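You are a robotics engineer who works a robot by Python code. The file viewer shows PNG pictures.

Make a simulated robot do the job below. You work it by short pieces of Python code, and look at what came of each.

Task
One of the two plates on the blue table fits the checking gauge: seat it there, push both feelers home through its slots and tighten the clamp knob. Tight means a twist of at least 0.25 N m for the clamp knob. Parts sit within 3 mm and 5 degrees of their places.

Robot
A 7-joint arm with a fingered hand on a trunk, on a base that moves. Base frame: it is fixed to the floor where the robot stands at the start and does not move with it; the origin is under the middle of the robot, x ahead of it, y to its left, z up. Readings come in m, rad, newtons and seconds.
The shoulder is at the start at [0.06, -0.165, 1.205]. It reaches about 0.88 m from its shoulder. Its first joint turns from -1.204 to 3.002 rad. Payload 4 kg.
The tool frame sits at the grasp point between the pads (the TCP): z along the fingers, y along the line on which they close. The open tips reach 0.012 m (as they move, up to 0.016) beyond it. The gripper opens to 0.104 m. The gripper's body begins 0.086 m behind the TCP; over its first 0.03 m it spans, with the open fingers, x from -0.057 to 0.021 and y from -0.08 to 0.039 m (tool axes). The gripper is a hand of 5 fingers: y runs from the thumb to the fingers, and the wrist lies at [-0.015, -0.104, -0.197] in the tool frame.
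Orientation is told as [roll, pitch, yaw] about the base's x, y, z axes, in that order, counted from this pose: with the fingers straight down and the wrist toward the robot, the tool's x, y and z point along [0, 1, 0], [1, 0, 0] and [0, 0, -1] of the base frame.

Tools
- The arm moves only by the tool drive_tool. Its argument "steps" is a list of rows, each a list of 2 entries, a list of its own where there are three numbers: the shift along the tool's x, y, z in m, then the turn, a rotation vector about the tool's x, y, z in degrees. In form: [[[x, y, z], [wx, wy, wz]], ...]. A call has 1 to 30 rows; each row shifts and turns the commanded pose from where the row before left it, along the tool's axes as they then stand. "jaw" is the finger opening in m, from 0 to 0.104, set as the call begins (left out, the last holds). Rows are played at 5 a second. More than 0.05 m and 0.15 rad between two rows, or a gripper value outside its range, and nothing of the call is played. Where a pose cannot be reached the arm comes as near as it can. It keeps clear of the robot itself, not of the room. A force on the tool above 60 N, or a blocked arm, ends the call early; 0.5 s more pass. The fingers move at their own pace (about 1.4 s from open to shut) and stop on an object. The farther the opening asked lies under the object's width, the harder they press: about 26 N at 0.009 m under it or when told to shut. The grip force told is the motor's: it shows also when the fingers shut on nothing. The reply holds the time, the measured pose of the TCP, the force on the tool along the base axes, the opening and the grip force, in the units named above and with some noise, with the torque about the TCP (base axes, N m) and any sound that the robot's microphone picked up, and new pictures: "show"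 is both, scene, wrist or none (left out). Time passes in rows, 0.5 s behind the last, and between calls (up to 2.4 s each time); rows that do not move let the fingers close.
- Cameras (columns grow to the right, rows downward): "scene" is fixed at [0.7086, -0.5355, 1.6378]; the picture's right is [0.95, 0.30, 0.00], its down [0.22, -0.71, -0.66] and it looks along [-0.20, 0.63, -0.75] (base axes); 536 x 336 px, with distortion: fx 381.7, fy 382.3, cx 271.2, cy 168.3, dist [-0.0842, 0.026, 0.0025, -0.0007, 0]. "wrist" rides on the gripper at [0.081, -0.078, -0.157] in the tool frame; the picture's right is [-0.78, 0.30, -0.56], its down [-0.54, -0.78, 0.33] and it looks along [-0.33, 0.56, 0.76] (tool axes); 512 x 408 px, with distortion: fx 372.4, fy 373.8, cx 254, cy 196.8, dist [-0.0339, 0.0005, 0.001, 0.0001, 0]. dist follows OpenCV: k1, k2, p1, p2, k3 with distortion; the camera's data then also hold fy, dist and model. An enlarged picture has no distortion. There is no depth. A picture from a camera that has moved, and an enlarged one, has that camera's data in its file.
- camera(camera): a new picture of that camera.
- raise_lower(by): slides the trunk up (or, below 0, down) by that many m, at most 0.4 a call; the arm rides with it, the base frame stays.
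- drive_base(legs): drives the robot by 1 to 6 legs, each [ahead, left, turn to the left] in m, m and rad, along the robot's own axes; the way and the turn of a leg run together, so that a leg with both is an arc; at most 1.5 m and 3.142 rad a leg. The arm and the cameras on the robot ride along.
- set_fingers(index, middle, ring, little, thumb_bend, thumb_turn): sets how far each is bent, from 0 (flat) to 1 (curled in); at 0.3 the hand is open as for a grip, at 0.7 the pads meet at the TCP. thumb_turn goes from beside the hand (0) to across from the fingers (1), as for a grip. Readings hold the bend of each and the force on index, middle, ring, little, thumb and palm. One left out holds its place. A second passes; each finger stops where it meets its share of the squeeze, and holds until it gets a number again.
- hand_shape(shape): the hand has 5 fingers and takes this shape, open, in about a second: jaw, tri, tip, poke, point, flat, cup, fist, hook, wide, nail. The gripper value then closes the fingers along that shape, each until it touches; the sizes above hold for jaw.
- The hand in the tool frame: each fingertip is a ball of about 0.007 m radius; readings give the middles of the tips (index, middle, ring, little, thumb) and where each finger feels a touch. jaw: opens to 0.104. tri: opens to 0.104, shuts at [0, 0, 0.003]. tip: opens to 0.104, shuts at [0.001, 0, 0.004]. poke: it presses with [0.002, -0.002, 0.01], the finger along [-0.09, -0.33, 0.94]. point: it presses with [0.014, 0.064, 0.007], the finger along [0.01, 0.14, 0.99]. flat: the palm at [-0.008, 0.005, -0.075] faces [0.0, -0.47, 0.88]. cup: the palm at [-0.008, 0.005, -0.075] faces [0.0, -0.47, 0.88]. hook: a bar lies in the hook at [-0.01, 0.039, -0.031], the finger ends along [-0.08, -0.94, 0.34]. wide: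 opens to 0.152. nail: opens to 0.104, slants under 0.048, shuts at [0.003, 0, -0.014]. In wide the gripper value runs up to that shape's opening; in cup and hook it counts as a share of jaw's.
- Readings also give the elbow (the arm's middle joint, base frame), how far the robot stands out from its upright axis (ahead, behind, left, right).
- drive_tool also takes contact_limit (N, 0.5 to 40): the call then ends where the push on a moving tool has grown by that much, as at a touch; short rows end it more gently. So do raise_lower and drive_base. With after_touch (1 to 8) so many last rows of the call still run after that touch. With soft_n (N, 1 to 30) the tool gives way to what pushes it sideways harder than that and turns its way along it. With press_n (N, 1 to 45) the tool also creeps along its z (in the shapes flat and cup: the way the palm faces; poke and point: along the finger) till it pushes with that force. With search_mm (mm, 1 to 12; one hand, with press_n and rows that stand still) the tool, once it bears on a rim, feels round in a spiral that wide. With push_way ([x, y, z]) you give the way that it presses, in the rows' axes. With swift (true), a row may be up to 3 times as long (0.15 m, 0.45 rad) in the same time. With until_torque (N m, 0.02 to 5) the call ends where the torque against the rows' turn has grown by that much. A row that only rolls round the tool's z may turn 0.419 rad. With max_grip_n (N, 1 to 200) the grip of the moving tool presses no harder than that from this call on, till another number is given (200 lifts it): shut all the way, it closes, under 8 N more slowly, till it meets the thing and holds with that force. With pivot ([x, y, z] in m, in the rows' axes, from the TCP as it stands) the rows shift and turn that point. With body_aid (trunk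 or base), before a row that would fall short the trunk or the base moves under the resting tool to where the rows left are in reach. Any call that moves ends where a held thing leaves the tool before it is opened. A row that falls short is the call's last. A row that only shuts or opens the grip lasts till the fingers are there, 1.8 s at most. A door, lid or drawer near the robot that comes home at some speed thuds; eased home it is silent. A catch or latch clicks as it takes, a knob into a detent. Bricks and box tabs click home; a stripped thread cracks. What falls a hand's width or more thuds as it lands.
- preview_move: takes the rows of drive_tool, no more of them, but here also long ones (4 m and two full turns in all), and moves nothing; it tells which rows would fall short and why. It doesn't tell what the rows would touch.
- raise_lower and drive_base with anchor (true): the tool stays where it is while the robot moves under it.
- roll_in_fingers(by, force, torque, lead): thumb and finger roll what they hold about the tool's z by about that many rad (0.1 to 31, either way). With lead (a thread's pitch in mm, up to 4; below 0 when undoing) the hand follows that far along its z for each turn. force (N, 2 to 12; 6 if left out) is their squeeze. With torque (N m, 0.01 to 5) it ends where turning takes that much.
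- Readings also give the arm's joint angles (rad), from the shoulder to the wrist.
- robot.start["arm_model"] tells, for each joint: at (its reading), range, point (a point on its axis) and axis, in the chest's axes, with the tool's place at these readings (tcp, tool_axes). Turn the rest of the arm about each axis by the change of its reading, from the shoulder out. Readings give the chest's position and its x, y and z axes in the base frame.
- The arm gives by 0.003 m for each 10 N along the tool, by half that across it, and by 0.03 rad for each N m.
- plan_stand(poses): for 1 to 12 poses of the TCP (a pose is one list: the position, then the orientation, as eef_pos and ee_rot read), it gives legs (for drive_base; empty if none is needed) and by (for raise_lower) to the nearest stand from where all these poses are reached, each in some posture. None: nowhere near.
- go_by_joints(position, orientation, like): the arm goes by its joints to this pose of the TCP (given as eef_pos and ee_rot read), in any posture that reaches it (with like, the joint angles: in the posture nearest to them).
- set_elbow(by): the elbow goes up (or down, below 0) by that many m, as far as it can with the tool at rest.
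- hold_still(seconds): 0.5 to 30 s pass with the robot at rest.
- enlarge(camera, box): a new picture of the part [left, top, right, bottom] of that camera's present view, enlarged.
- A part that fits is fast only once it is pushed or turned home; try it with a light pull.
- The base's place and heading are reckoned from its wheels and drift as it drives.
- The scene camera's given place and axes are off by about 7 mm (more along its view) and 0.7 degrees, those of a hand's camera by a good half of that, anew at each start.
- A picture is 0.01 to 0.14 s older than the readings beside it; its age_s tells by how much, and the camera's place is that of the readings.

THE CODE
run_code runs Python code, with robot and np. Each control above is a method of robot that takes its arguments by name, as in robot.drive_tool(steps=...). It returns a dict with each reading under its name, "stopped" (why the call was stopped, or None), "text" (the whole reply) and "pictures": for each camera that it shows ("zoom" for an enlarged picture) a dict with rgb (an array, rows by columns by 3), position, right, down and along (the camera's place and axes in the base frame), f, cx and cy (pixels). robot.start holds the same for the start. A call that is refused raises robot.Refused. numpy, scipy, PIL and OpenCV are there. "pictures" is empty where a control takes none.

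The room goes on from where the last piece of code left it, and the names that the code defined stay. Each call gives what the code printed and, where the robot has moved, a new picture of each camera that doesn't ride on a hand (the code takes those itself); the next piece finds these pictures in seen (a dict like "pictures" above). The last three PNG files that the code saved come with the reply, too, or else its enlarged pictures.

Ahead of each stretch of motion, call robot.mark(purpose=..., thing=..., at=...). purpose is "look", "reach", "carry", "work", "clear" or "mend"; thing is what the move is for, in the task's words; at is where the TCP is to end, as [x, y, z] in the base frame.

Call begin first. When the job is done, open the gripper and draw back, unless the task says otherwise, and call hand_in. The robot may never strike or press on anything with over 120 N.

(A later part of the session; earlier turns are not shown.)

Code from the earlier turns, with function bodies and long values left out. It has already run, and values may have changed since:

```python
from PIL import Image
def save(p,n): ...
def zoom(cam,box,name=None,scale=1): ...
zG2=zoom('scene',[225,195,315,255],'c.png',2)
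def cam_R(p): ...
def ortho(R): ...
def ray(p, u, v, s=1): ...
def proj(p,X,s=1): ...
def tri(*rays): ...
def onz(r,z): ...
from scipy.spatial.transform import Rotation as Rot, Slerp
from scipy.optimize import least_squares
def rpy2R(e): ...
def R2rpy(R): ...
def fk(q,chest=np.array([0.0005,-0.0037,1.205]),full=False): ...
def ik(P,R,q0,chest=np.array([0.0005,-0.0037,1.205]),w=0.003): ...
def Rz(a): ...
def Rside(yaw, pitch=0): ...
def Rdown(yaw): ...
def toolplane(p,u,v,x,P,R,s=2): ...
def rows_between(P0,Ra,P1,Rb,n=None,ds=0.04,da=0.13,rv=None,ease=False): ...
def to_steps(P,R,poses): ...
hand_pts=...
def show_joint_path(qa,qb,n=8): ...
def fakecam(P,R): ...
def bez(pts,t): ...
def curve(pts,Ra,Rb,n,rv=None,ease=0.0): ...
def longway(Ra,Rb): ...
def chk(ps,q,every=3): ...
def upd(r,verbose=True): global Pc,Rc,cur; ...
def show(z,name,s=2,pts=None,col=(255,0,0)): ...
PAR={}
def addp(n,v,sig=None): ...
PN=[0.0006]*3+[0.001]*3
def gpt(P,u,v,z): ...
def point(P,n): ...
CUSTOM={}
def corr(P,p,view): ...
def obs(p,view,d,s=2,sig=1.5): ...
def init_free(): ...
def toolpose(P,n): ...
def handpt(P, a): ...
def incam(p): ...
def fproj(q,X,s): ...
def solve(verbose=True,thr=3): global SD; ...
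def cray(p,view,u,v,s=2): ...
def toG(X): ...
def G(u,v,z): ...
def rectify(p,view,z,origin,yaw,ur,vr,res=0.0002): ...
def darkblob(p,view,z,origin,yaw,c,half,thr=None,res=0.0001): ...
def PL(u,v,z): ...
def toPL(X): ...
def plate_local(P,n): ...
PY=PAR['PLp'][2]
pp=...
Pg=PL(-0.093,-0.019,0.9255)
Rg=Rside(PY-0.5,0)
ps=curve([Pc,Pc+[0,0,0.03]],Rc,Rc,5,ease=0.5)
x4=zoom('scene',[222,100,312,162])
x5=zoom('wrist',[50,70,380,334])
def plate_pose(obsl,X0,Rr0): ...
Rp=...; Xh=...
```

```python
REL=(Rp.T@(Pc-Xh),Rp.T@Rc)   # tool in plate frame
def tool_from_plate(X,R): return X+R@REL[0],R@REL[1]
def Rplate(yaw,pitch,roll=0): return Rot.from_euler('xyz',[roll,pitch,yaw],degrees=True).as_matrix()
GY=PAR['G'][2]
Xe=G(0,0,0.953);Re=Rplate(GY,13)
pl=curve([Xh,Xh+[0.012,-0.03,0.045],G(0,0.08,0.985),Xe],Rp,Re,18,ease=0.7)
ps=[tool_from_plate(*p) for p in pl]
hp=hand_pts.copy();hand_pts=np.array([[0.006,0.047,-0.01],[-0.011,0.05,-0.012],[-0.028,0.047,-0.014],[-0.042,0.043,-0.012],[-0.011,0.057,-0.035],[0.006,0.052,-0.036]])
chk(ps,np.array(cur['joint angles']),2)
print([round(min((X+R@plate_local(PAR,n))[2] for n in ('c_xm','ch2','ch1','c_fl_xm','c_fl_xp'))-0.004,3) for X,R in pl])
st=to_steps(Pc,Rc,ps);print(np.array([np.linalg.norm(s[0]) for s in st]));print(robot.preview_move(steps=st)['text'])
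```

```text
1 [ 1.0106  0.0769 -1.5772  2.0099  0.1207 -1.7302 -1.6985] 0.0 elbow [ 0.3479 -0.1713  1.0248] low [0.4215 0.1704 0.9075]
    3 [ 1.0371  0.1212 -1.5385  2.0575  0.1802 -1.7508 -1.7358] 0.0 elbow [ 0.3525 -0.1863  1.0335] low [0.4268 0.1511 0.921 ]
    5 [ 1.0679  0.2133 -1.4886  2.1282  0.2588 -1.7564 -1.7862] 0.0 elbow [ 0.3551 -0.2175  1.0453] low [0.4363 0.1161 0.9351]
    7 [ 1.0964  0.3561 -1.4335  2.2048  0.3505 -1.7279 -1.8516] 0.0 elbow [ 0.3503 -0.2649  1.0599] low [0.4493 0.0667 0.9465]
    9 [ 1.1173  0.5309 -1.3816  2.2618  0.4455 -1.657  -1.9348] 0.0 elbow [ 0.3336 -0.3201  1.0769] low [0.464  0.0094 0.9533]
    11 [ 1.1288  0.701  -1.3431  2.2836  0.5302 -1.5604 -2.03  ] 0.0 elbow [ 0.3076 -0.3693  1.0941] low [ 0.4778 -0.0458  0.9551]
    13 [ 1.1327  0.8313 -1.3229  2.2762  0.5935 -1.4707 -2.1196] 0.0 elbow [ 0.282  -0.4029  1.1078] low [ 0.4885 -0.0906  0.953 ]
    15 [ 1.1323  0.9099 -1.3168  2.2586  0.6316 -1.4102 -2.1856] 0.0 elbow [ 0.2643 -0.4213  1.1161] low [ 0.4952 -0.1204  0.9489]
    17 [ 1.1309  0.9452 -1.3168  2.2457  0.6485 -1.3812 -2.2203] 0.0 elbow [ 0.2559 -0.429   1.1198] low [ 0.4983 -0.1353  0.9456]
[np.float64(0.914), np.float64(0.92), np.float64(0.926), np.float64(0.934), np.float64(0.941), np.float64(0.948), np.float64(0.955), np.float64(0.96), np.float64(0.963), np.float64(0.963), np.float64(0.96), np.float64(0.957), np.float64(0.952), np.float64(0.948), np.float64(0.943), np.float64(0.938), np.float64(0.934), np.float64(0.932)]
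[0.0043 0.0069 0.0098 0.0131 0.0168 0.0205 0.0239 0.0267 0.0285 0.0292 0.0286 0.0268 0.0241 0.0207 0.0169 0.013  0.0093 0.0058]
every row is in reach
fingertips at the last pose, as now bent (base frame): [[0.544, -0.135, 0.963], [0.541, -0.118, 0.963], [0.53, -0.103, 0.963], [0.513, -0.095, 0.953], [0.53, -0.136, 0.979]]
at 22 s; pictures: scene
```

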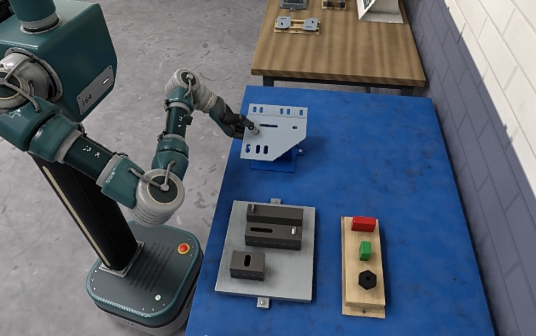

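```python
Xe=G(0,0,0.956)
pl=curve([Xh,Xh+[0.005,-0.005,0.055],G(0,0.06,0.985),Xe],Rp,Re,18,ease=0.6)
ps=[tool_from_plate(*p) for p in pl]
robot.mark(purpose='carry',thing='plate',at=list(ps[-1][0]))
r=upd(robot.drive_tool(steps=to_steps(Pc,Rc,ps)))
print(Pc-ps[-1][0],Rot.from_matrix(Rc@ps[-1][1].T).as_rotvec())
def plate_pred():
    R=Rc@REL[1].T; return Pc-R@REL[0],R
PN_=('c_xm','ch2','ch1','st_xm','st_xp','c_fl_xm','c_fl_xp','hole','s1','s2','s3','f2')
def plate_pts(X,R): return [X+R@plate_local(PAR,n) for n in PN_]
X_,R_=plate_pred()
x4=zoom('scene',[215,172,325,260]);show(corr(PAR,x4,'s'),'a.png',2,plate_pts(X_,R_))
x5=zoom('wrist',[50,70,380,334]);show(corr(PAR,x5,'x'),'b.png',2,plate_pts(X_,R_))
```

```text
clock: 26.8
eef_pos: [0.5422, -0.1219, 0.9971]
ee_rot: [0.693, 1.267, -2.168]
contact_force: [0.4, -0.1, -9.0]
ft_torque: [-0.13, 0.22, 0.02]
grip_width: 0.0072
grip_force: 19.0
shape: fingers
bend: [0.5, 0.53, 0.57, 0.5, 0.82, 1.0]
finger forces: [12.8, 8.9, 1.1, 0.0, 14.5, 0.0]
fingertips: [[0.0056, 0.0318, 0.0056], [-0.0121, 0.0283, 0.0055], [-0.0273, 0.0258, -0.0014], [-0.0416, 0.0361, -0.0122], [0.0071, 0.0181, -0.0115]]
touch: [[0.007, 0.0279, 0.0052], [-0.0103, 0.0244, 0.0059], [-0.0258, 0.0198, -0.0005], -, [0.0046, 0.0235, -0.0115]]
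joint angles: [1.136, 0.941, -1.309, 2.271, 0.646, -1.41, -2.204]
elbow: [0.2588, -0.4299, 1.1153]
joints allow a turn about the tool's z of: [3.84, -1.745]
trunk travel left (down, up): [-0.7, 0.21]
robot x, y, heading: [-0.0007, -0.001, -0.0]
stands out: [0.554, 0.24, 0.24, 0.501]
chest position: [0.0038, -0.0028, 1.2036]
chest axes: [[1.0, 0.0, -0.0032], [0.0, 1.0, 0.0029], [0.0032, -0.0029, 1.0]]
[-0.002   0.0004  0.0004] [ 0.0079 -0.0045 -0.0031]
at 27 s; pictures: scene, a.png, b.png
```

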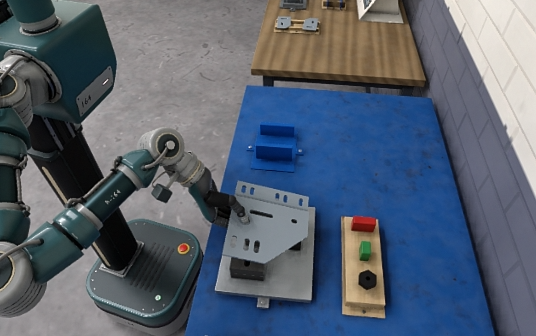

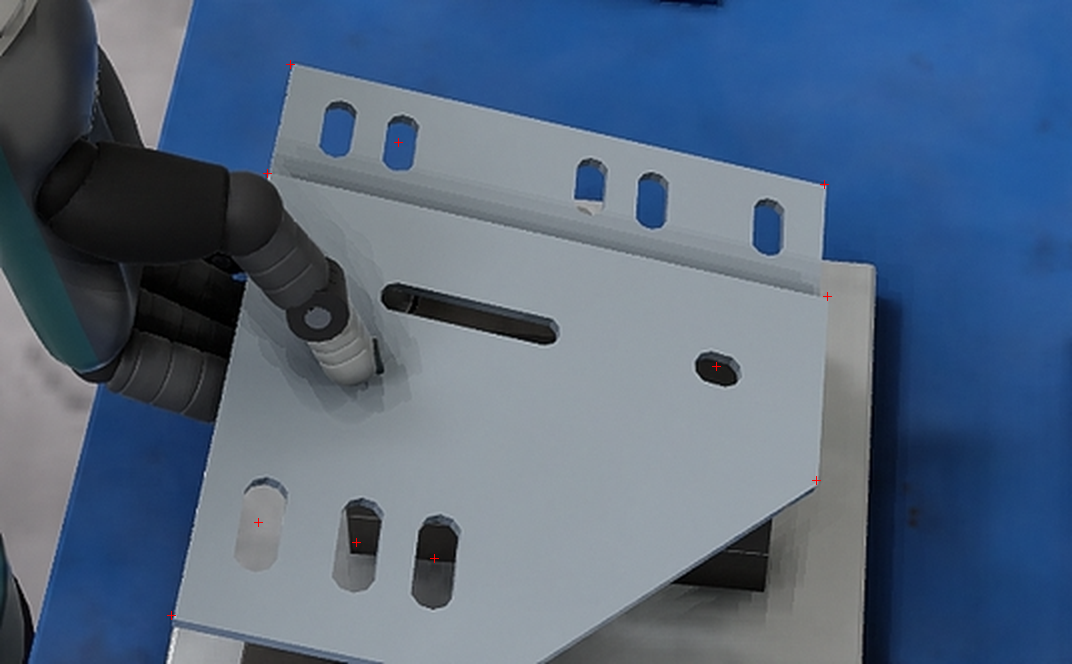

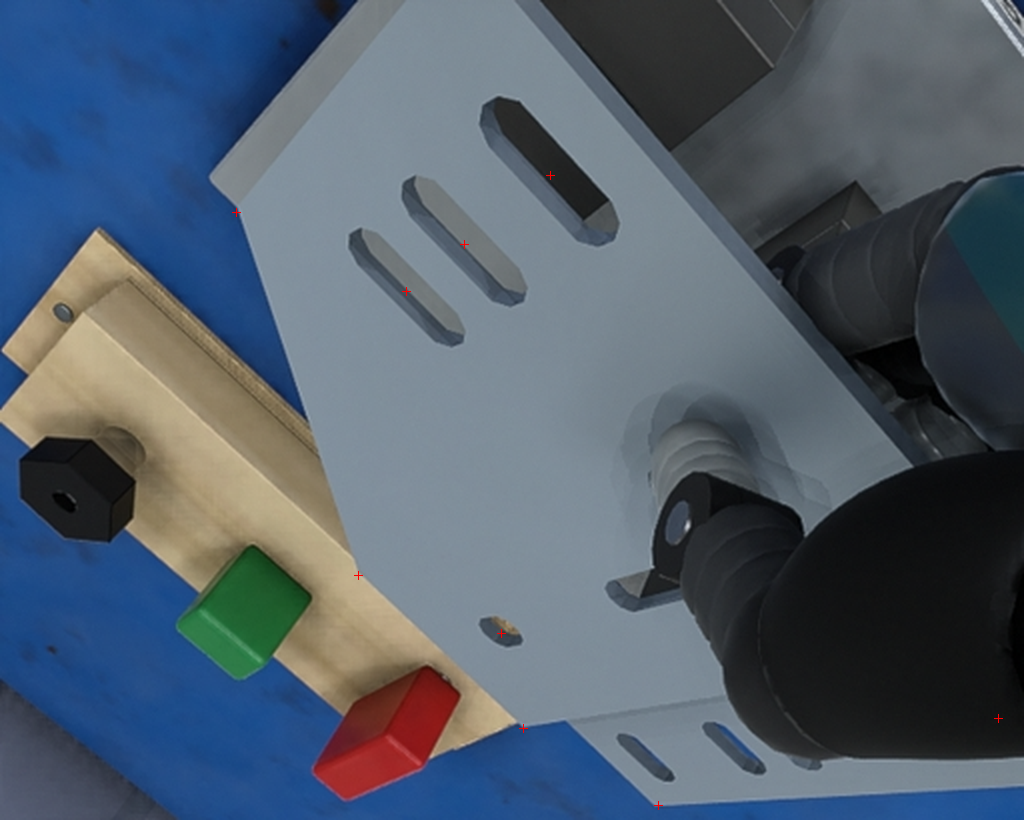

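```python
addp('v3',np.zeros(6),PN);addp('PB',np.r_[X_,0,0,0]);RB0=R_.copy()
CUSTOM['PB']=lambda P,n: P['PB'][:3]+Rot.from_rotvec(P['PB'][3:]).as_matrix()@RB0@plate_local(P,n)
obs(x4,'s',{'PB:'+k:v for k,v in {'c_xm':(173,618),'ch1':(817,484),'st_xm':(270,174),'st_xp':(825,297),'c_fl_xm':(293,63),'c_fl_xp':(826,185),'hole':(717,368),'s1':(261,524),'s2':(357,544),'s3':(436,561),'f2':(401,142)}.items()})
obs(x5,'v3',{'PB:'+k:v for k,v in {'ch2':(236,208),'ch1':(357,572),'st_xp':(524,726),'hole':(500,631),'s1':(549,171),'s2':(464,241),'s3':(406,287),'c_fl_xp':(656,805)}.items()})
obs(x5,'v3',{'knob':(64,502),'screw':(63,312),'tr--':(84,314),'tb+-':(2,350),'small:-+t':(774,69),'mid:--b':(855,180)},sig=2)
solve(thr=2)
for k in ('scene','wrist','v3','G','Gz'): print(k,PAR[k],SD[k])
Xh=PAR['PB'][:3].copy();Rp=Rot.from_rotvec(PAR['PB'][3:]).as_matrix()@RB0;GY=PAR['G'][2]
print('hole in G',toG(Xh),Rot.from_matrix(Rz(-GY)@Rp).as_euler('xyz',degrees=True),SD['PB'])
print('rel new',Rp.T@(Pc-Xh),'old',REL[0])
x6=zoom('scene',[280,210,310,235],'a.png',2)
```

```text
rms 0.4751255853523804 cost 47.74921565427355
  out tool tip4 [  0.666  -11.2498]
scene [ 0.0052  0.0049 -0.0046  0.0013  0.0057  0.0037] [0.0017 0.0014 0.0017 0.0014 0.0017 0.0013]
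wrist [-0.0055  0.001  -0.0043 -0.0001 -0.0078 -0.0035] [0.0004 0.0003 0.0007 0.0009 0.0011 0.0015]
v3 [ 0.0002  0.0003 -0.0002  0.0001  0.0001 -0.0002] [0.0004 0.0004 0.0005 0.0009 0.0009 0.0009]
G [ 0.6242 -0.0924 11.5674] [0.0007 0.0006 0.0963]
Gz [0.911  0.8673 0.9004 0.9317] [0.0008 0.0009 0.0009 0.0009]
hole in G [-0.0012  0.0007  0.9563] [ 0.7994 12.8481 -0.0826] [0.0006 0.0005 0.0007 0.0028 0.0033 0.002 ]
rel new [-0.092  -0.013   0.0211] old [-0.0914 -0.0133  0.0207]
at 27 s; pictures: a.png
```

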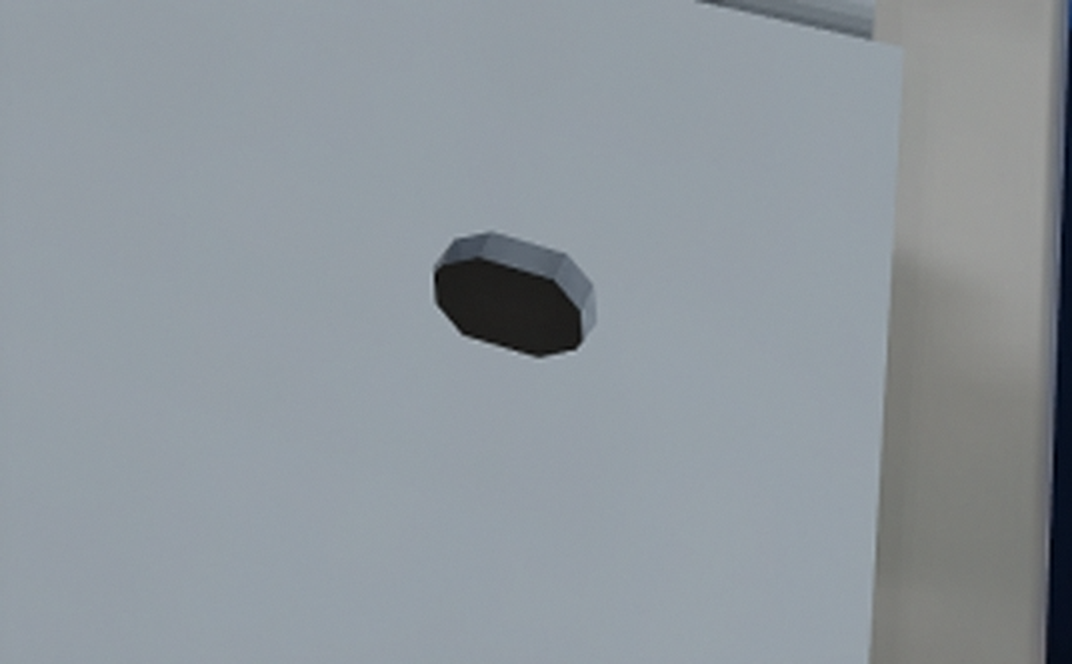

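```python
REL=(Rp.T@(Pc-Xh),Rp.T@Rc)
Xe=G(0.0004,0,0.9385);Re=Rplate(GY,13)
pl=curve([Xh,Xe+[0,0,0.008],Xe],Rp,Re,4,ease=0.5);ps=[tool_from_plate(*p) for p in pl]
r=upd(robot.drive_tool(steps=to_steps(Pc,Rc,ps)),False)
print(cur['contact_force'],cur['ft_torque'],cur['finger forces']);print(Pc-ps[-1][0],Rot.from_matrix(Rc@ps[-1][1].T).as_rotvec())
X_,R_=plate_pred();print(toG(X_))
x4=zoom('scene',[215,172,325,260]);show(corr(PAR,x4,'s'),'a.png',2,plate_pts(X_,R_))
x5=zoom('wrist',[50,70,380,334]);show(corr(PAR,x5,'x'),'b.png',2,plate_pts(X_,R_))
x6=zoom('scene',[280,212,310,237]);show(corr(PAR,x6,'s'),'c.png',2,[Xe,point(PAR,'stud')])
```

```text
[0.3, 0.7, -8.8] [-0.17, 0.24, 0.02] [13.0, 9.2, 1.2, 0.1, 14.9, 0.0]
[ 0.0017  0.0004 -0.0015] [-0.0007 -0.002   0.001 ]
[0.0022 0.0001 0.9371]
at 28 s; pictures: scene, a.png, b.png, c.png
```

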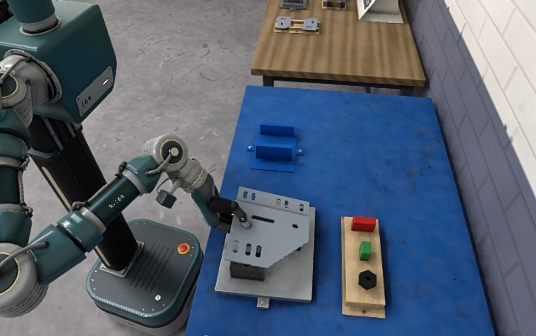

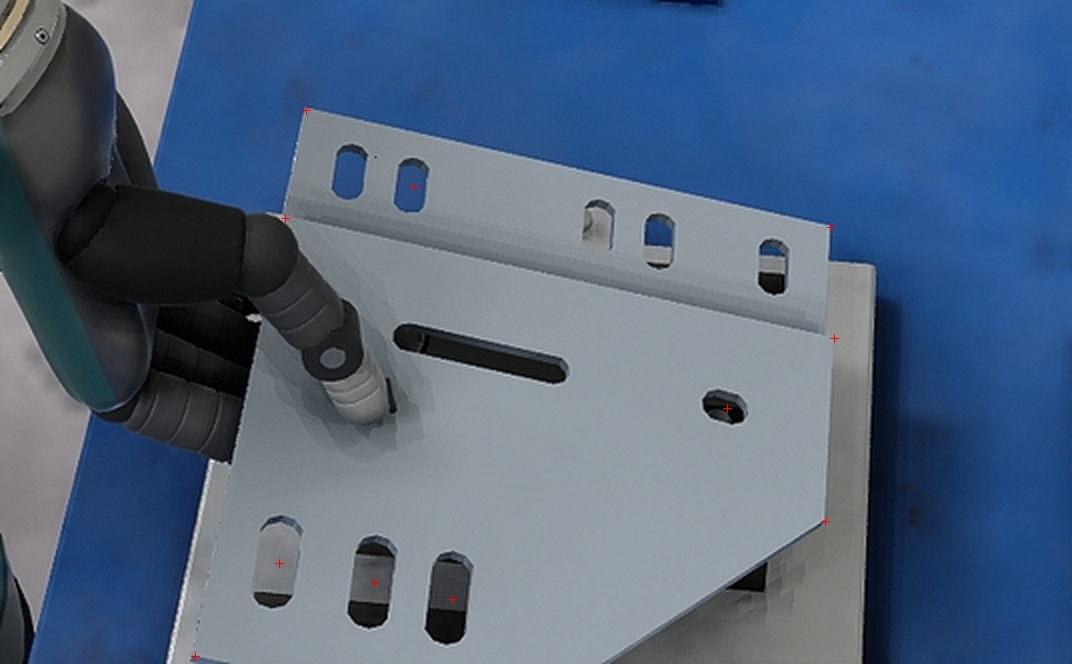

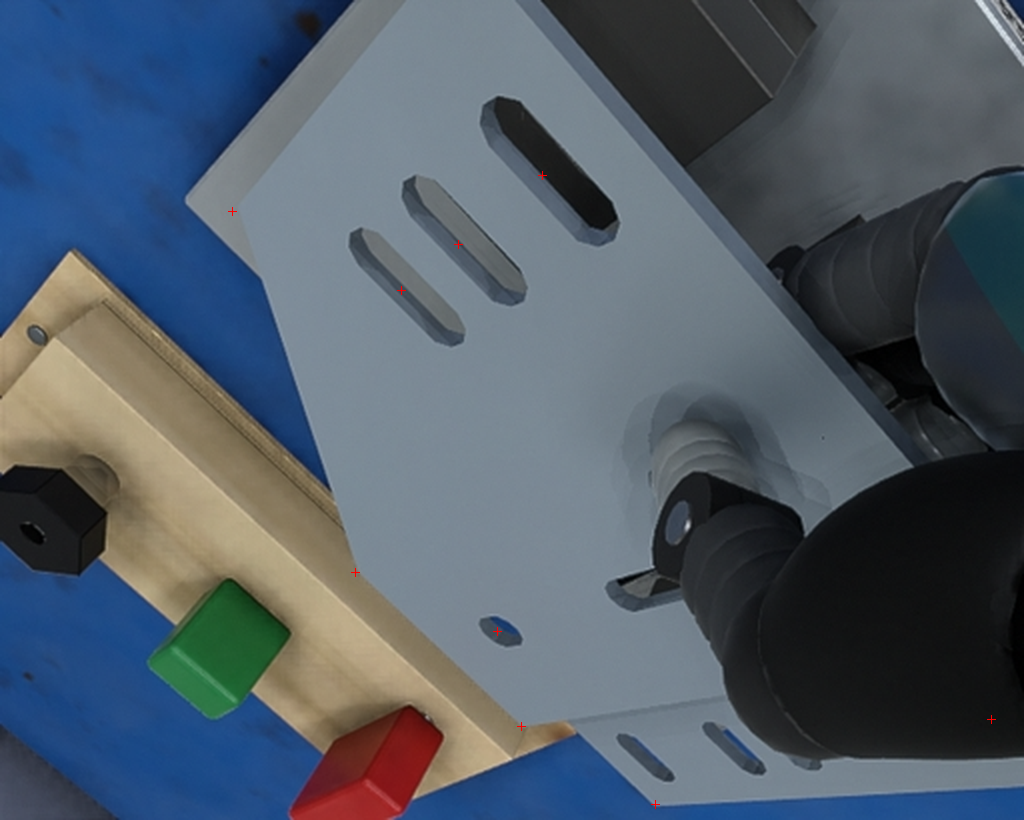

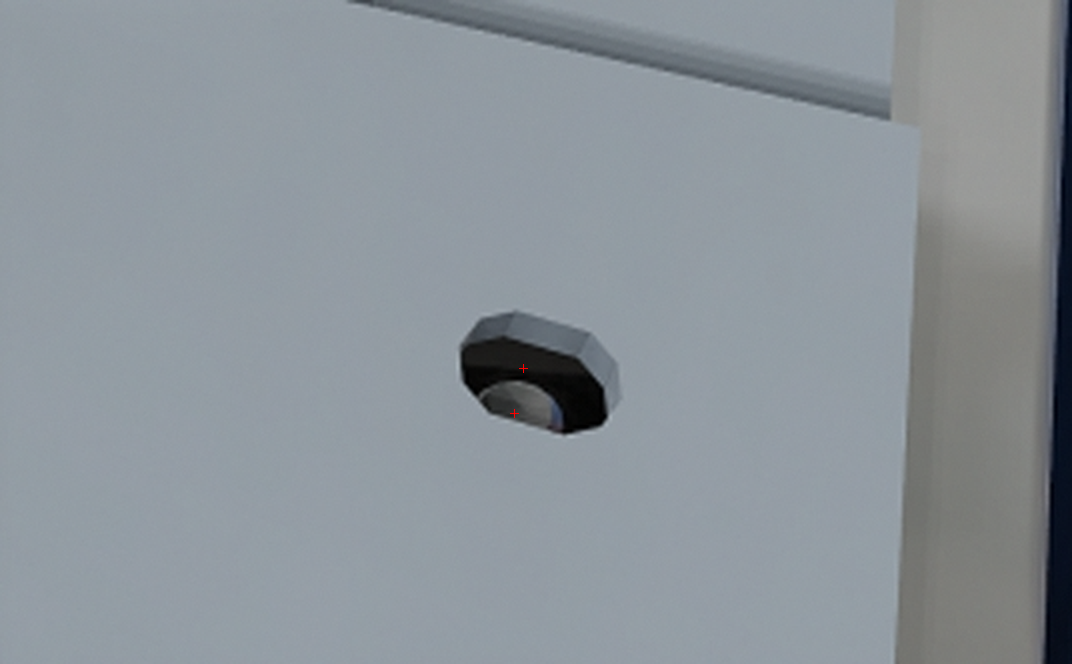

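```python
Xh=G(0.0018,-0.0001,0.9373);Rp=R_.copy();REL=(Rp.T@(Pc-Xh),Rp.T@Rc)
Xe=G(0.0008,0,0.9195);Re=Rplate(GY,15)
pl=curve([Xh,Xe+[0,0,0.008],Xe],Rp,Re,6,ease=0.3);ps=[tool_from_plate(*p) for p in pl]
r=upd(robot.drive_tool(steps=to_steps(Pc,Rc,ps),contact_limit=5),False)
print(cur['stopped'],cur['contact_force'],cur['ft_torque'],cur['finger forces'],cur['fingertips']);print(Pc-ps[-1][0],Rot.from_matrix(Rc@ps[-1][1].T).as_rotvec())
X_,R_=plate_pred();print(toG(X_))
x4=zoom('scene',[212,180,322,272]);show(corr(PAR,x4,'s'),'a.png',2,plate_pts(X_,R_))
x5=zoom('wrist',[50,40,420,336]);show(corr(PAR,x5,'x'),'b.png',2,plate_pts(X_,R_))
x6=zoom('scene',[280,215,310,240]);show(corr(PAR,x6,'s'),'c.png',2,[Xe,point(PAR,'stud')])
```

```text
None [-0.4, 0.7, -8.4] [-0.09, 0.19, -0.02] [13.0, 8.7, 1.1, 0.0, 14.4, 0.1] [[0.0056, 0.0318, 0.0056], [-0.0121, 0.0283, 0.0055], [-0.0273, 0.0258, -0.0014], [-0.0416, 0.0361, -0.0122], [0.0071, 0.0181, -0.0115]]
[-0.0018 -0.0004  0.    ] [-0.0038  0.0004 -0.    ]
[-0.0011 -0.0002  0.9194]
at 30 s; pictures: scene, a.png, b.png, c.png
```

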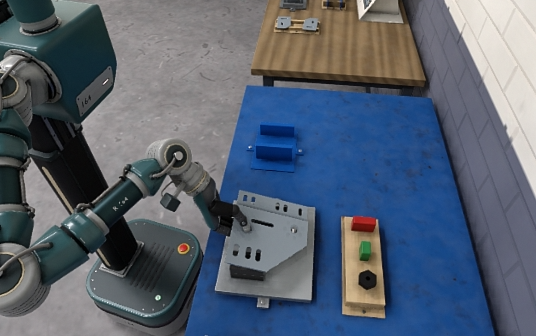

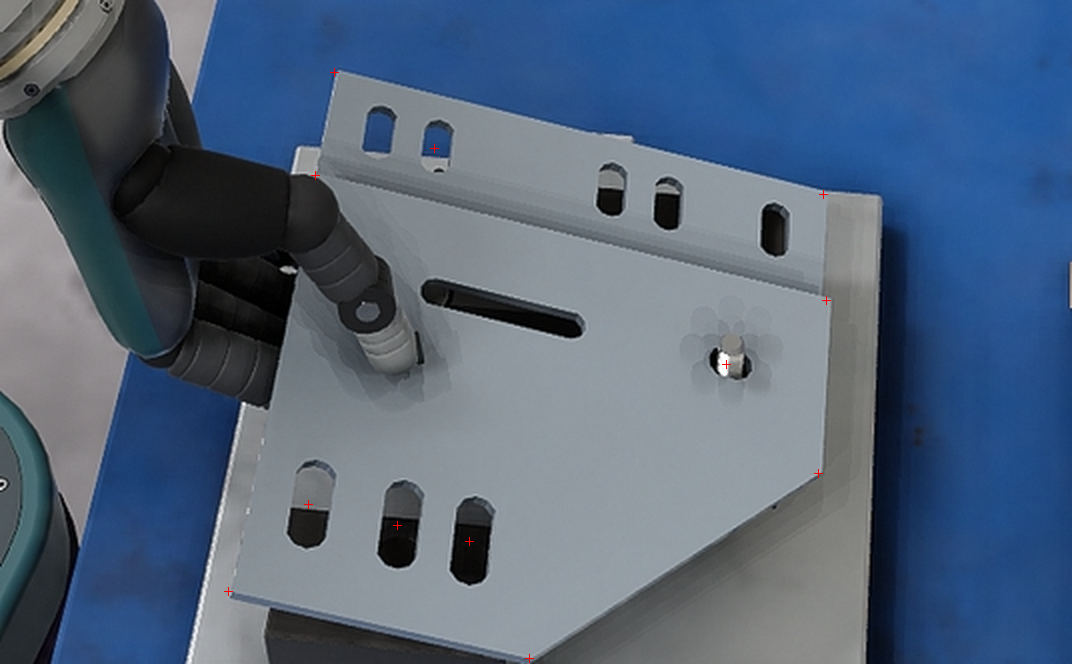

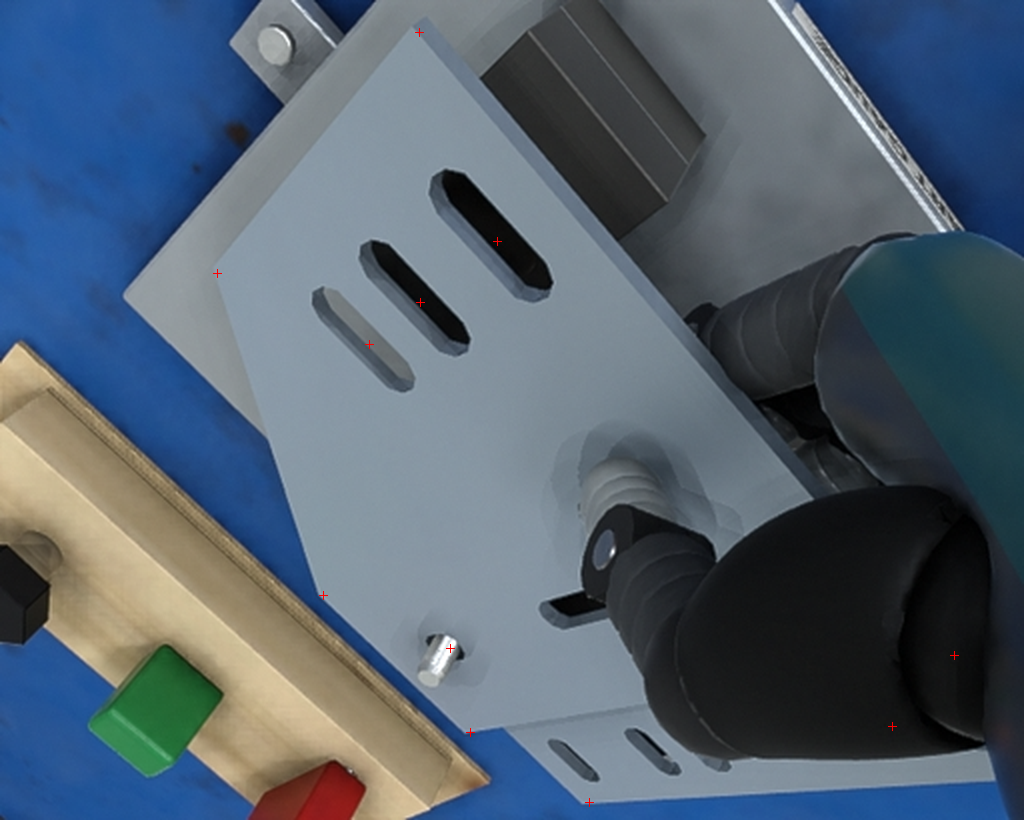

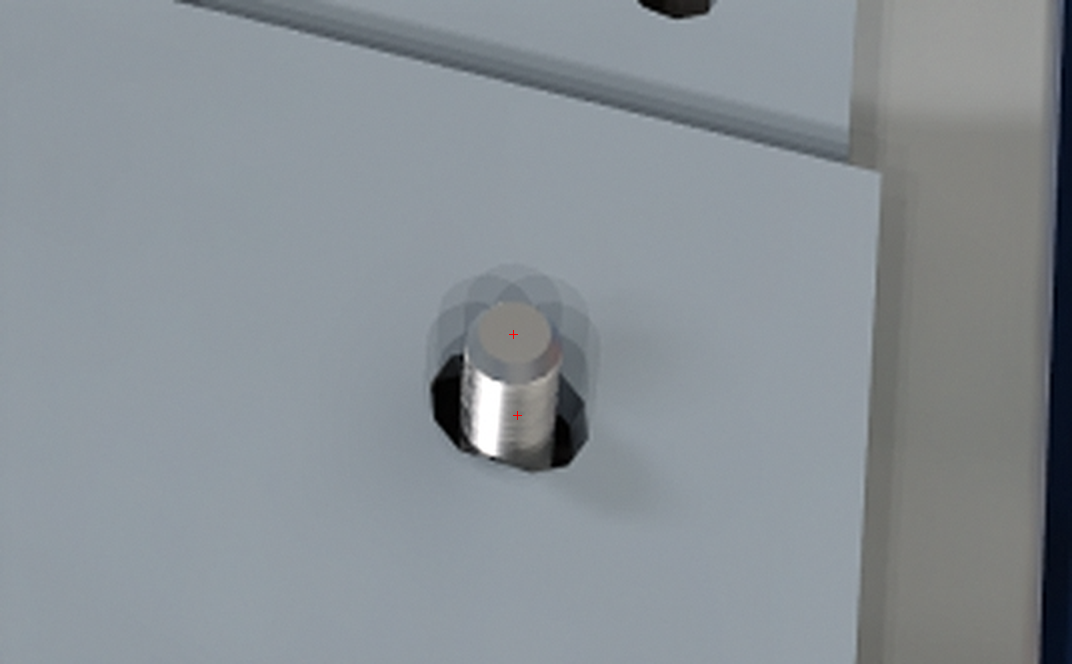

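```python
r=upd(robot.set_fingers(index=0.515,middle=0.54,ring=0.555,thumb_bend=0.73))
x4=zoom('scene',[212,180,322,272]);show(corr(PAR,x4,'s'),'a.png',2,plate_pts(X_,R_))
x5=zoom('wrist',[50,40,420,336]);show(corr(PAR,x5,'x'),'b.png',2,plate_pts(X_,R_))
for t in cur['fingertips']: print(toG(Pc+Rc@t))
```

```text
clock: 31.0
eef_pos: [0.5449, -0.1221, 0.9632]
ee_rot: [0.651, 1.228, -2.202]
contact_force: [-0.3, 0.2, -5.7]
mean force: [0.05, 0.25, -6.33]
ft_torque: [-0.06, -0.03, 0.01]
grip_width: 0.0177
grip_force: 3.3
shape: fingers
bend: [0.49, 0.55, 0.6, 0.5, 0.76, 1.0]
finger forces: [0.0, 2.7, 3.0, 0.0, 0.0, 0.1]
fingertips: [[0.0058, 0.036, 0.0022], [-0.01, 0.028, 0.0025], [-0.0269, 0.0219, -0.0023], [-0.0416, 0.0361, -0.0122], [0.0029, 0.0041, -0.0014]]
touch: [-, [-0.0079, 0.0226, 0.0016], [-0.026, 0.0169, -0.002], -, -]
joint angles: [1.096, 0.922, -1.347, 2.218, 0.609, -1.379, -2.222]
elbow: [0.26, -0.425, 1.108]
trunk travel left (down, up): [-0.7, 0.21]
robot x, y, heading: [-0.0007, -0.001, -0.0]
stands out: [0.557, 0.24, 0.24, 0.496]
chest position: [0.0036, -0.0027, 1.2036]
chest axes: [[1.0, 0.0, -0.003], [0.0, 1.0, 0.0028], [0.003, -0.0028, 1.0]]
[-0.0898 -0.0269  0.9299]
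[-0.0893 -0.0097  0.9341]
[-0.0943  0.0079  0.9377]
[-0.109   0.0184  0.924 ]
[-0.0857 -0.017   0.9603]
at 31 s; pictures: scene, a.png, b.png
```

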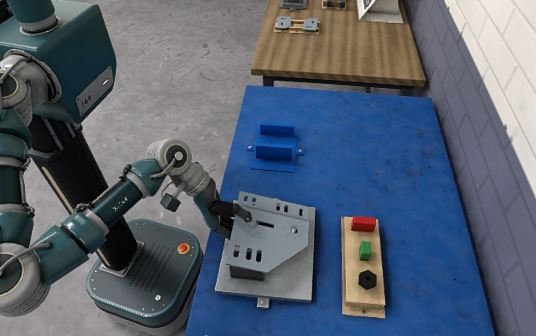

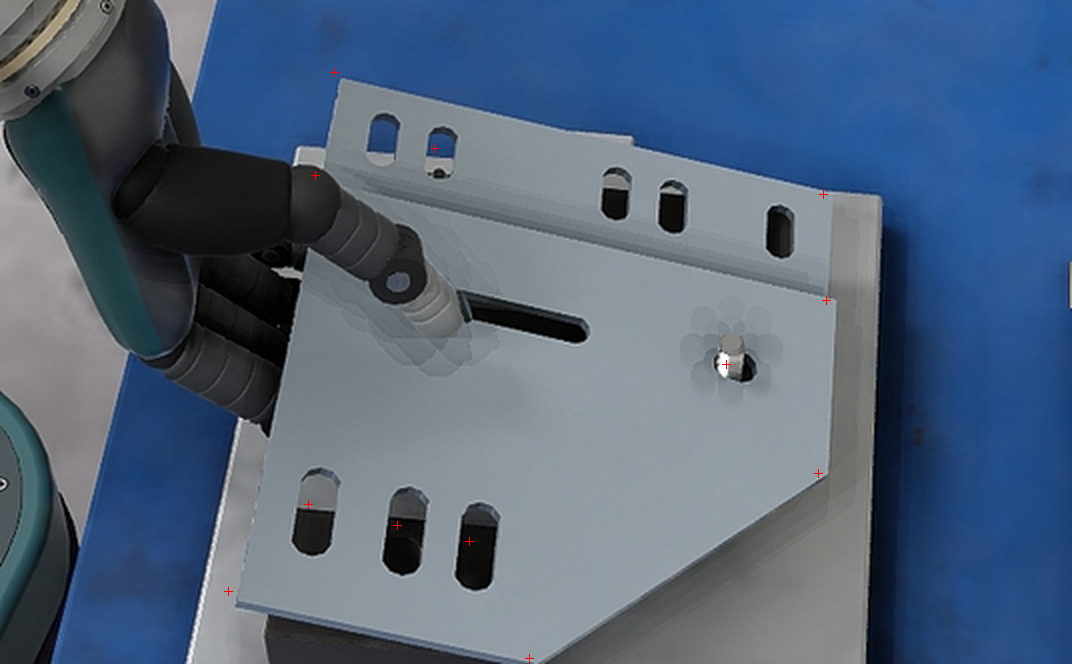

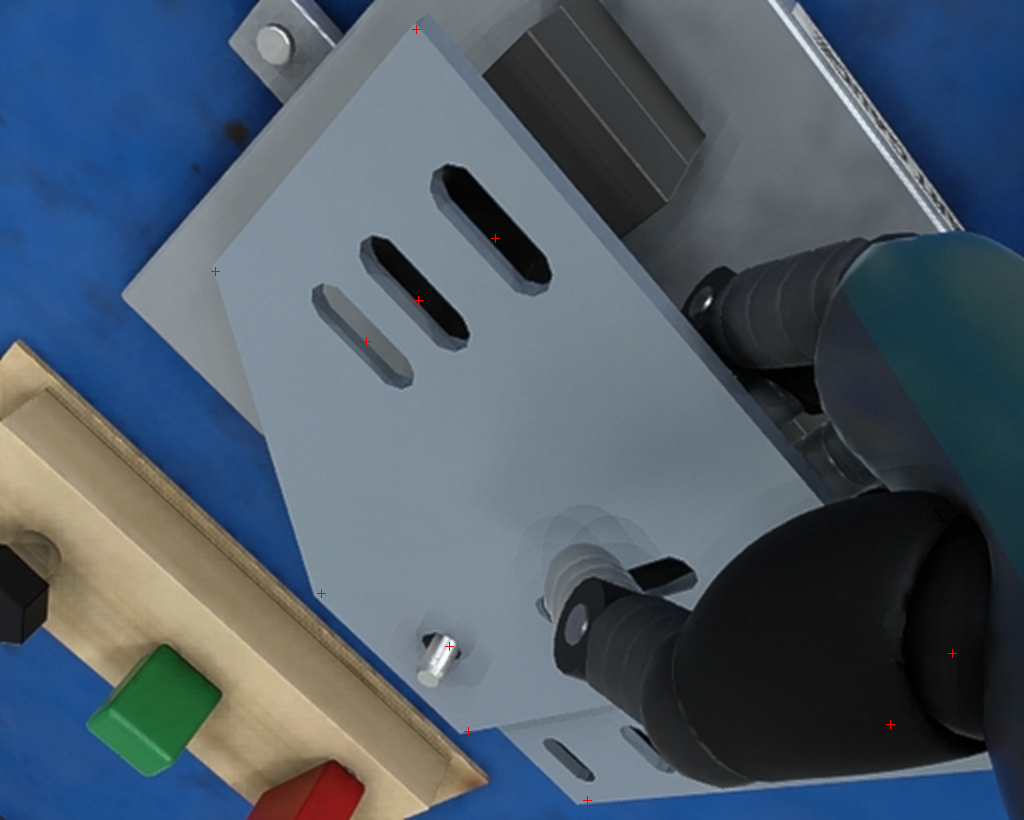

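```python
U=Rz(GY)@[1,0,0];V=Rz(GY)@[0,1,0];Z=np.array([0,0,1.])
tgt=Pc-0.032*U
robot.mark(purpose='carry',thing='plate',at=list(tgt-0.028*Z))
ps=curve([Pc,tgt],Rc,Rc,7,ease=0.5)
r=upd(robot.drive_tool(steps=to_steps(Pc,Rc,ps),contact_limit=14))
for t in cur['fingertips']: print(toG(Pc+Rc@t))
X_,R_=G(-0.002,0,0.9186),Rplate(GY,11)
x4=zoom('scene',[212,180,322,272]);show(corr(PAR,x4,'s'),'a.png',2,plate_pts(X_,R_))
x5=zoom('wrist',[50,40,420,336]);show(corr(PAR,x5,'x'),'b.png',2,plate_pts(X_,R_))
x6=zoom('scene',[236,192,272,218]);show(corr(PAR,x6,'s'),'c.png',2,plate_pts(X_,R_))
```

```text
clock: 33.4
eef_pos: [0.5151, -0.1281, 0.9641]
ee_rot: [0.644, 1.227, -2.206]
contact_force: [1.1, 0.8, -4.4]
ft_torque: [0.01, -0.01, 0.03]
grip_width: 0.0162
grip_force: 2.8
shape: fingers
bend: [0.51, 0.53, 0.55, 0.5, 0.77, 1.0]
finger forces: [0.9, 3.8, 0.1, 0.1, 0.0, 0.1]
fingertips: [[0.0068, 0.0352, -0.0021], [-0.0093, 0.0304, 0.0028], [-0.0274, 0.0284, -0.0007], [-0.0416, 0.0361, -0.0122], [0.0029, 0.004, -0.0028]]
touch: [[0.0082, 0.0291, -0.0017], [-0.0085, 0.0247, 0.0021], -, -, -]
joint angles: [1.07, 0.979, -1.353, 2.321, 0.583, -1.401, -2.178]
elbow: [0.2446, -0.4348, 1.1091]
joints allow a turn about the tool's z of: [1.571, -1.571]
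trunk travel left (down, up): [-0.7, 0.21]
robot x, y, heading: [-0.0007, -0.001, -0.0]
stands out: [0.526, 0.24, 0.24, 0.508]
chest position: [0.0033, -0.0026, 1.2036]
chest axes: [[1.0, 0.0001, -0.0027], [0.0, 1.0, 0.0028], [0.0027, -0.0028, 1.0]]
[-0.1241 -0.0278  0.9329]
[-0.12   -0.0108  0.9328]
[-0.125   0.0071  0.932 ]
[-0.1396  0.0185  0.925 ]
[-0.1174 -0.017   0.9617]
at 33 s; pictures: scene, a.png, b.png, c.png
```

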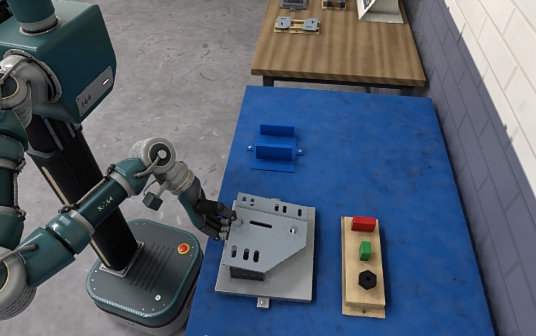

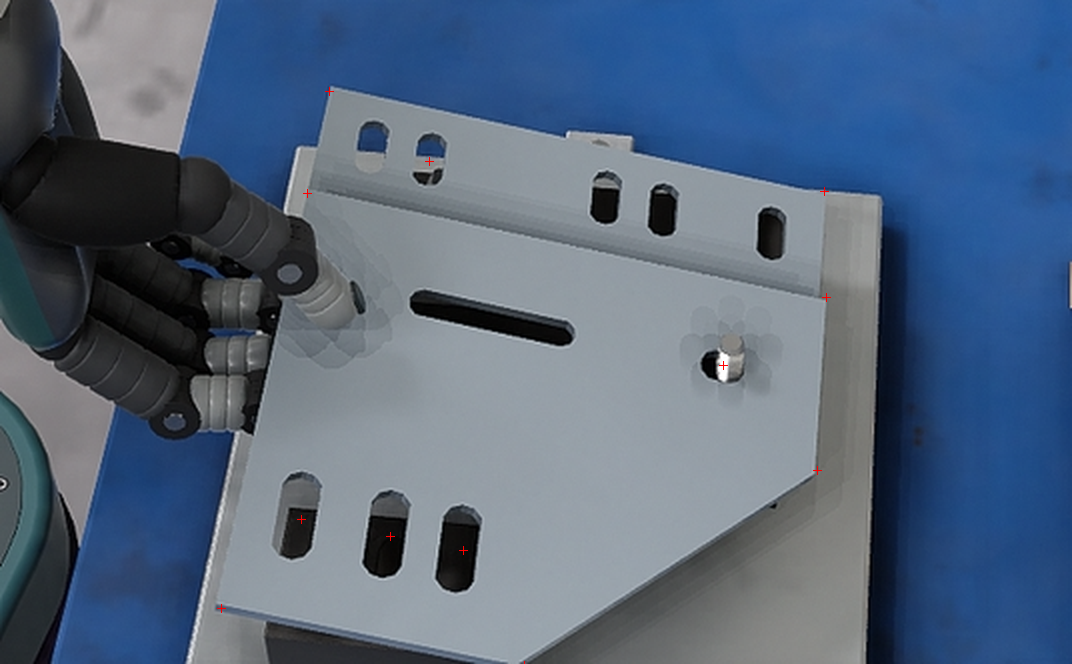

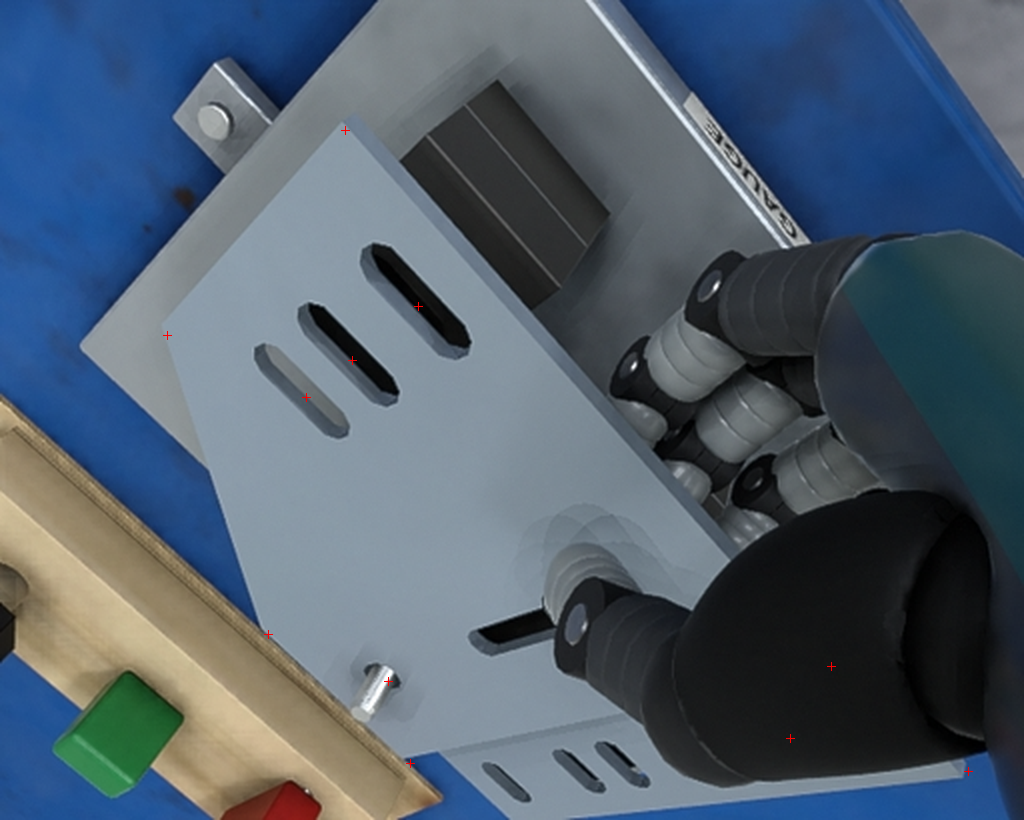

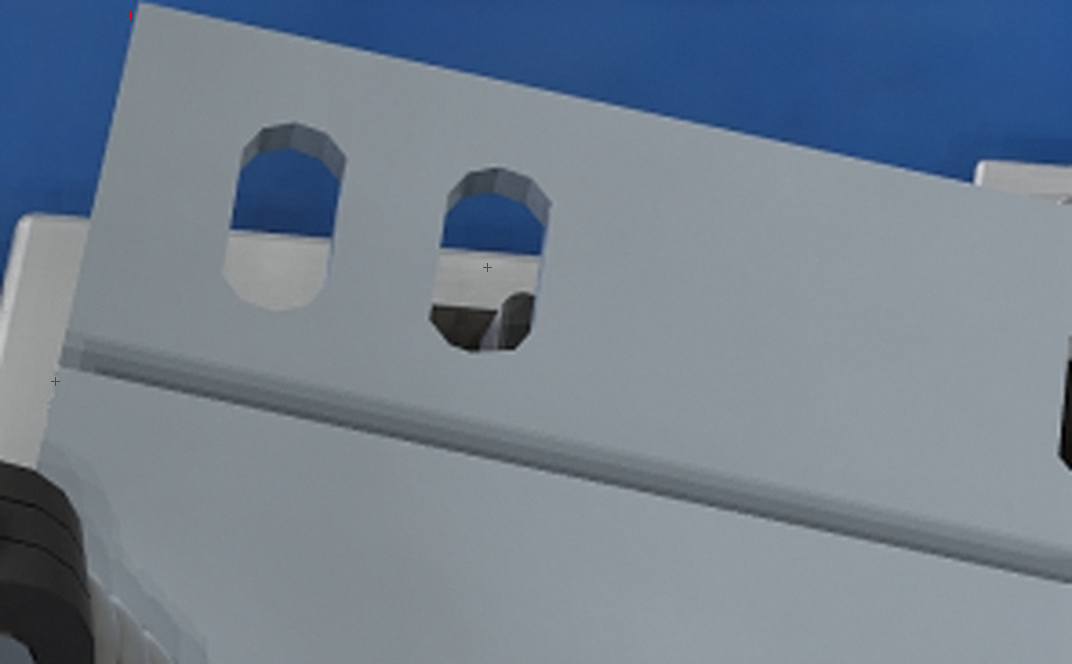

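```python
Xh,Rp=plate_pose([(x4,'s',{'c_xm':(216,604),'ch1':(816,471),'st_xp':(826,298),'c_fl_xm':(332,87),'c_fl_xp':(825,191),'hole':(722,365),'s1':(297,516),'s2':(386,534),'s3':(459,549),'f2':(430,158)}),
 (x6,'s',{'c_fl_xm':(139,2),'f2':(491,259)}),
 (x5,'x',{'c_xm':(341,122),'ch2':(163,328),'ch1':(263,631),'st_xp':(407,760),'s1':(415,300),'s2':(348,355),'s3':(302,391),'c_fl_xm':(964,763)})],X_,R_)
print(toG(Xh),Rot.from_matrix(Rz(-GY)@Rp).as_euler('xyz',degrees=True))
print('f2 mid',toG(Xh+Rp@(plate_local(PAR,'f2')+[0,0,-0.002])),'f2 local',plate_local(PAR,'f2'))
im,us,vs=rectify(zG2,'s',0.9004,PAR['G'],GY,(-0.115,-0.085),(0.04,0.085),0.0001)
Image.fromarray(im).resize((600,900)).save('a.png')
for nm,uv,z in (('base near',(348,194),0.9004),('base L',(329,172),0.9004),('base R',(370,172),0.9004)): print(nm,toG(onz(cray(zG2,'s',*uv),z)))
for z in (0.914,0.916,0.918): print(z,toG(onz(cray(zG2,'s',348,149),z)),toG(onz(cray(zG2,'s',354,94),z)))
```

```text
rms 0.9466409969120481 hole [ 0.6223 -0.0937  0.9201] roll,pitch,yaw [-0.1465 11.0117 11.047 ] cam shift [-0.0002  0.0013  0.0014]
[-0.0021 -0.0009  0.9201] [-0.1465 11.0117 -0.5203]
f2 mid [-0.1012  0.0608  0.9267] f2 local [-0.0991  0.0608 -0.0104]
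base near [-0.099   0.0515  0.9004]
base L [-0.1039  0.0567  0.9004]
base R [-0.0951  0.0576  0.9004]
0.914 [-0.0988  0.0535  0.914 ] [-0.0995  0.0679  0.914 ]
0.916 [-0.0985  0.0521  0.916 ] [-0.0992  0.0664  0.916 ]
0.918 [-0.0982  0.0507  0.918 ] [-0.0989  0.0649  0.918 ]
at 33 s; pictures: a.png
```

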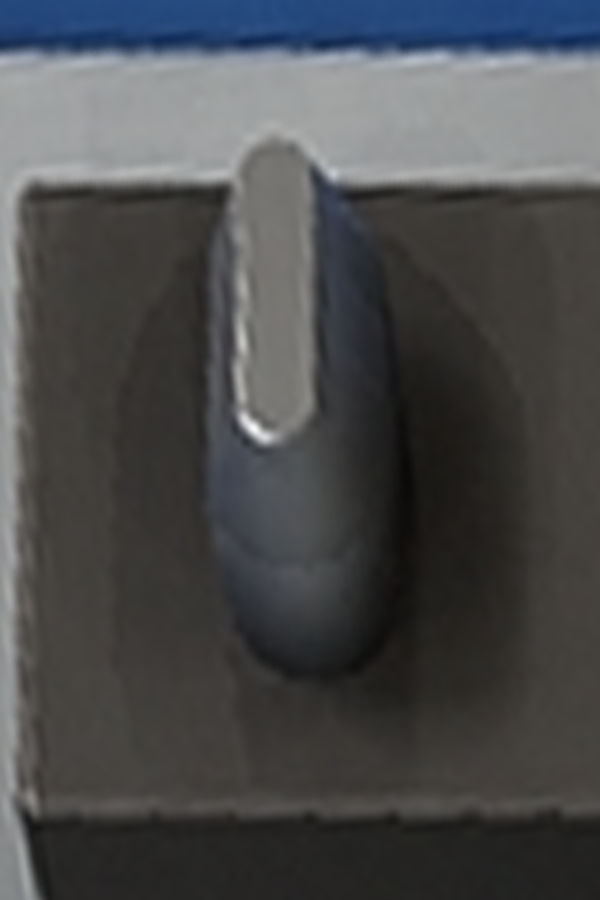

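```python
tgt=Pc+0.0005*U-0.0004*V-0.033*Z
ps=curve([Pc,tgt],Rc,Rc,9,ease=0.3)
r=upd(robot.drive_tool(steps=to_steps(Pc,Rc,ps),contact_limit=9))
for t in cur['fingertips']: print(toG(Pc+Rc@t))
X_,R_=G(0,0,0.915),Rplate(GY,0)
x4=zoom('scene',[212,185,322,277]);show(corr(PAR,x4,'s'),'a.png',2,plate_pts(X_,R_))
x5=zoom('wrist',[50,70,420,366]);show(corr(PAR,x5,'x'),'b.png',2,plate_pts(X_,R_))
x6=zoom('scene',[236,197,272,223]);show(corr(PAR,x6,'s'),'c.png',2,plate_pts(X_,R_))
```

```text
clock: 35.8
eef_pos: [0.5147, -0.1295, 0.9325]
ee_rot: [0.644, 1.227, -2.206]
contact_force: [0.3, -0.4, -0.9]
ft_torque: [-0.02, 0.01, 0.0]
grip_width: 0.0144
grip_force: 0.9
shape: fingers
bend: [0.54, 0.56, 0.56, 0.5, 0.77, 1.0]
finger forces: [0.1, 1.1, 0.0, 0.1, 0.1, 0.1]
fingertips: [[0.008, 0.0335, -0.004], [-0.01, 0.027, 0.0009], [-0.0274, 0.0275, -0.0011], [-0.0416, 0.0361, -0.0122], [0.0029, 0.004, -0.0028]]
touch: [-, [-0.009, 0.0205, 0.0003], -, -, -]
joint angles: [1.007, 0.97, -1.393, 2.281, 0.492, -1.347, -2.161]
elbow: [0.2394, -0.4335, 1.0922]
joints allow a turn about the tool's z of: [1.396, -1.745]
trunk travel left (down, up): [-0.7, 0.21]
robot x, y, heading: [-0.0007, -0.001, -0.0]
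stands out: [0.526, 0.24, 0.24, 0.505]
chest position: [0.0025, -0.0022, 1.2037]
chest axes: [[1.0, 0.0, -0.0021], [0.0, 1.0, 0.0028], [0.0021, -0.0028, 1.0]]
[-0.126  -0.03    0.9037]
[-0.1218 -0.0107  0.9048]
[-0.1258  0.006   0.9014]
[-0.1403  0.0172  0.8934]
[-0.1181 -0.0183  0.9301]
at 36 s; pictures: scene, a.png, b.png, c.png
```

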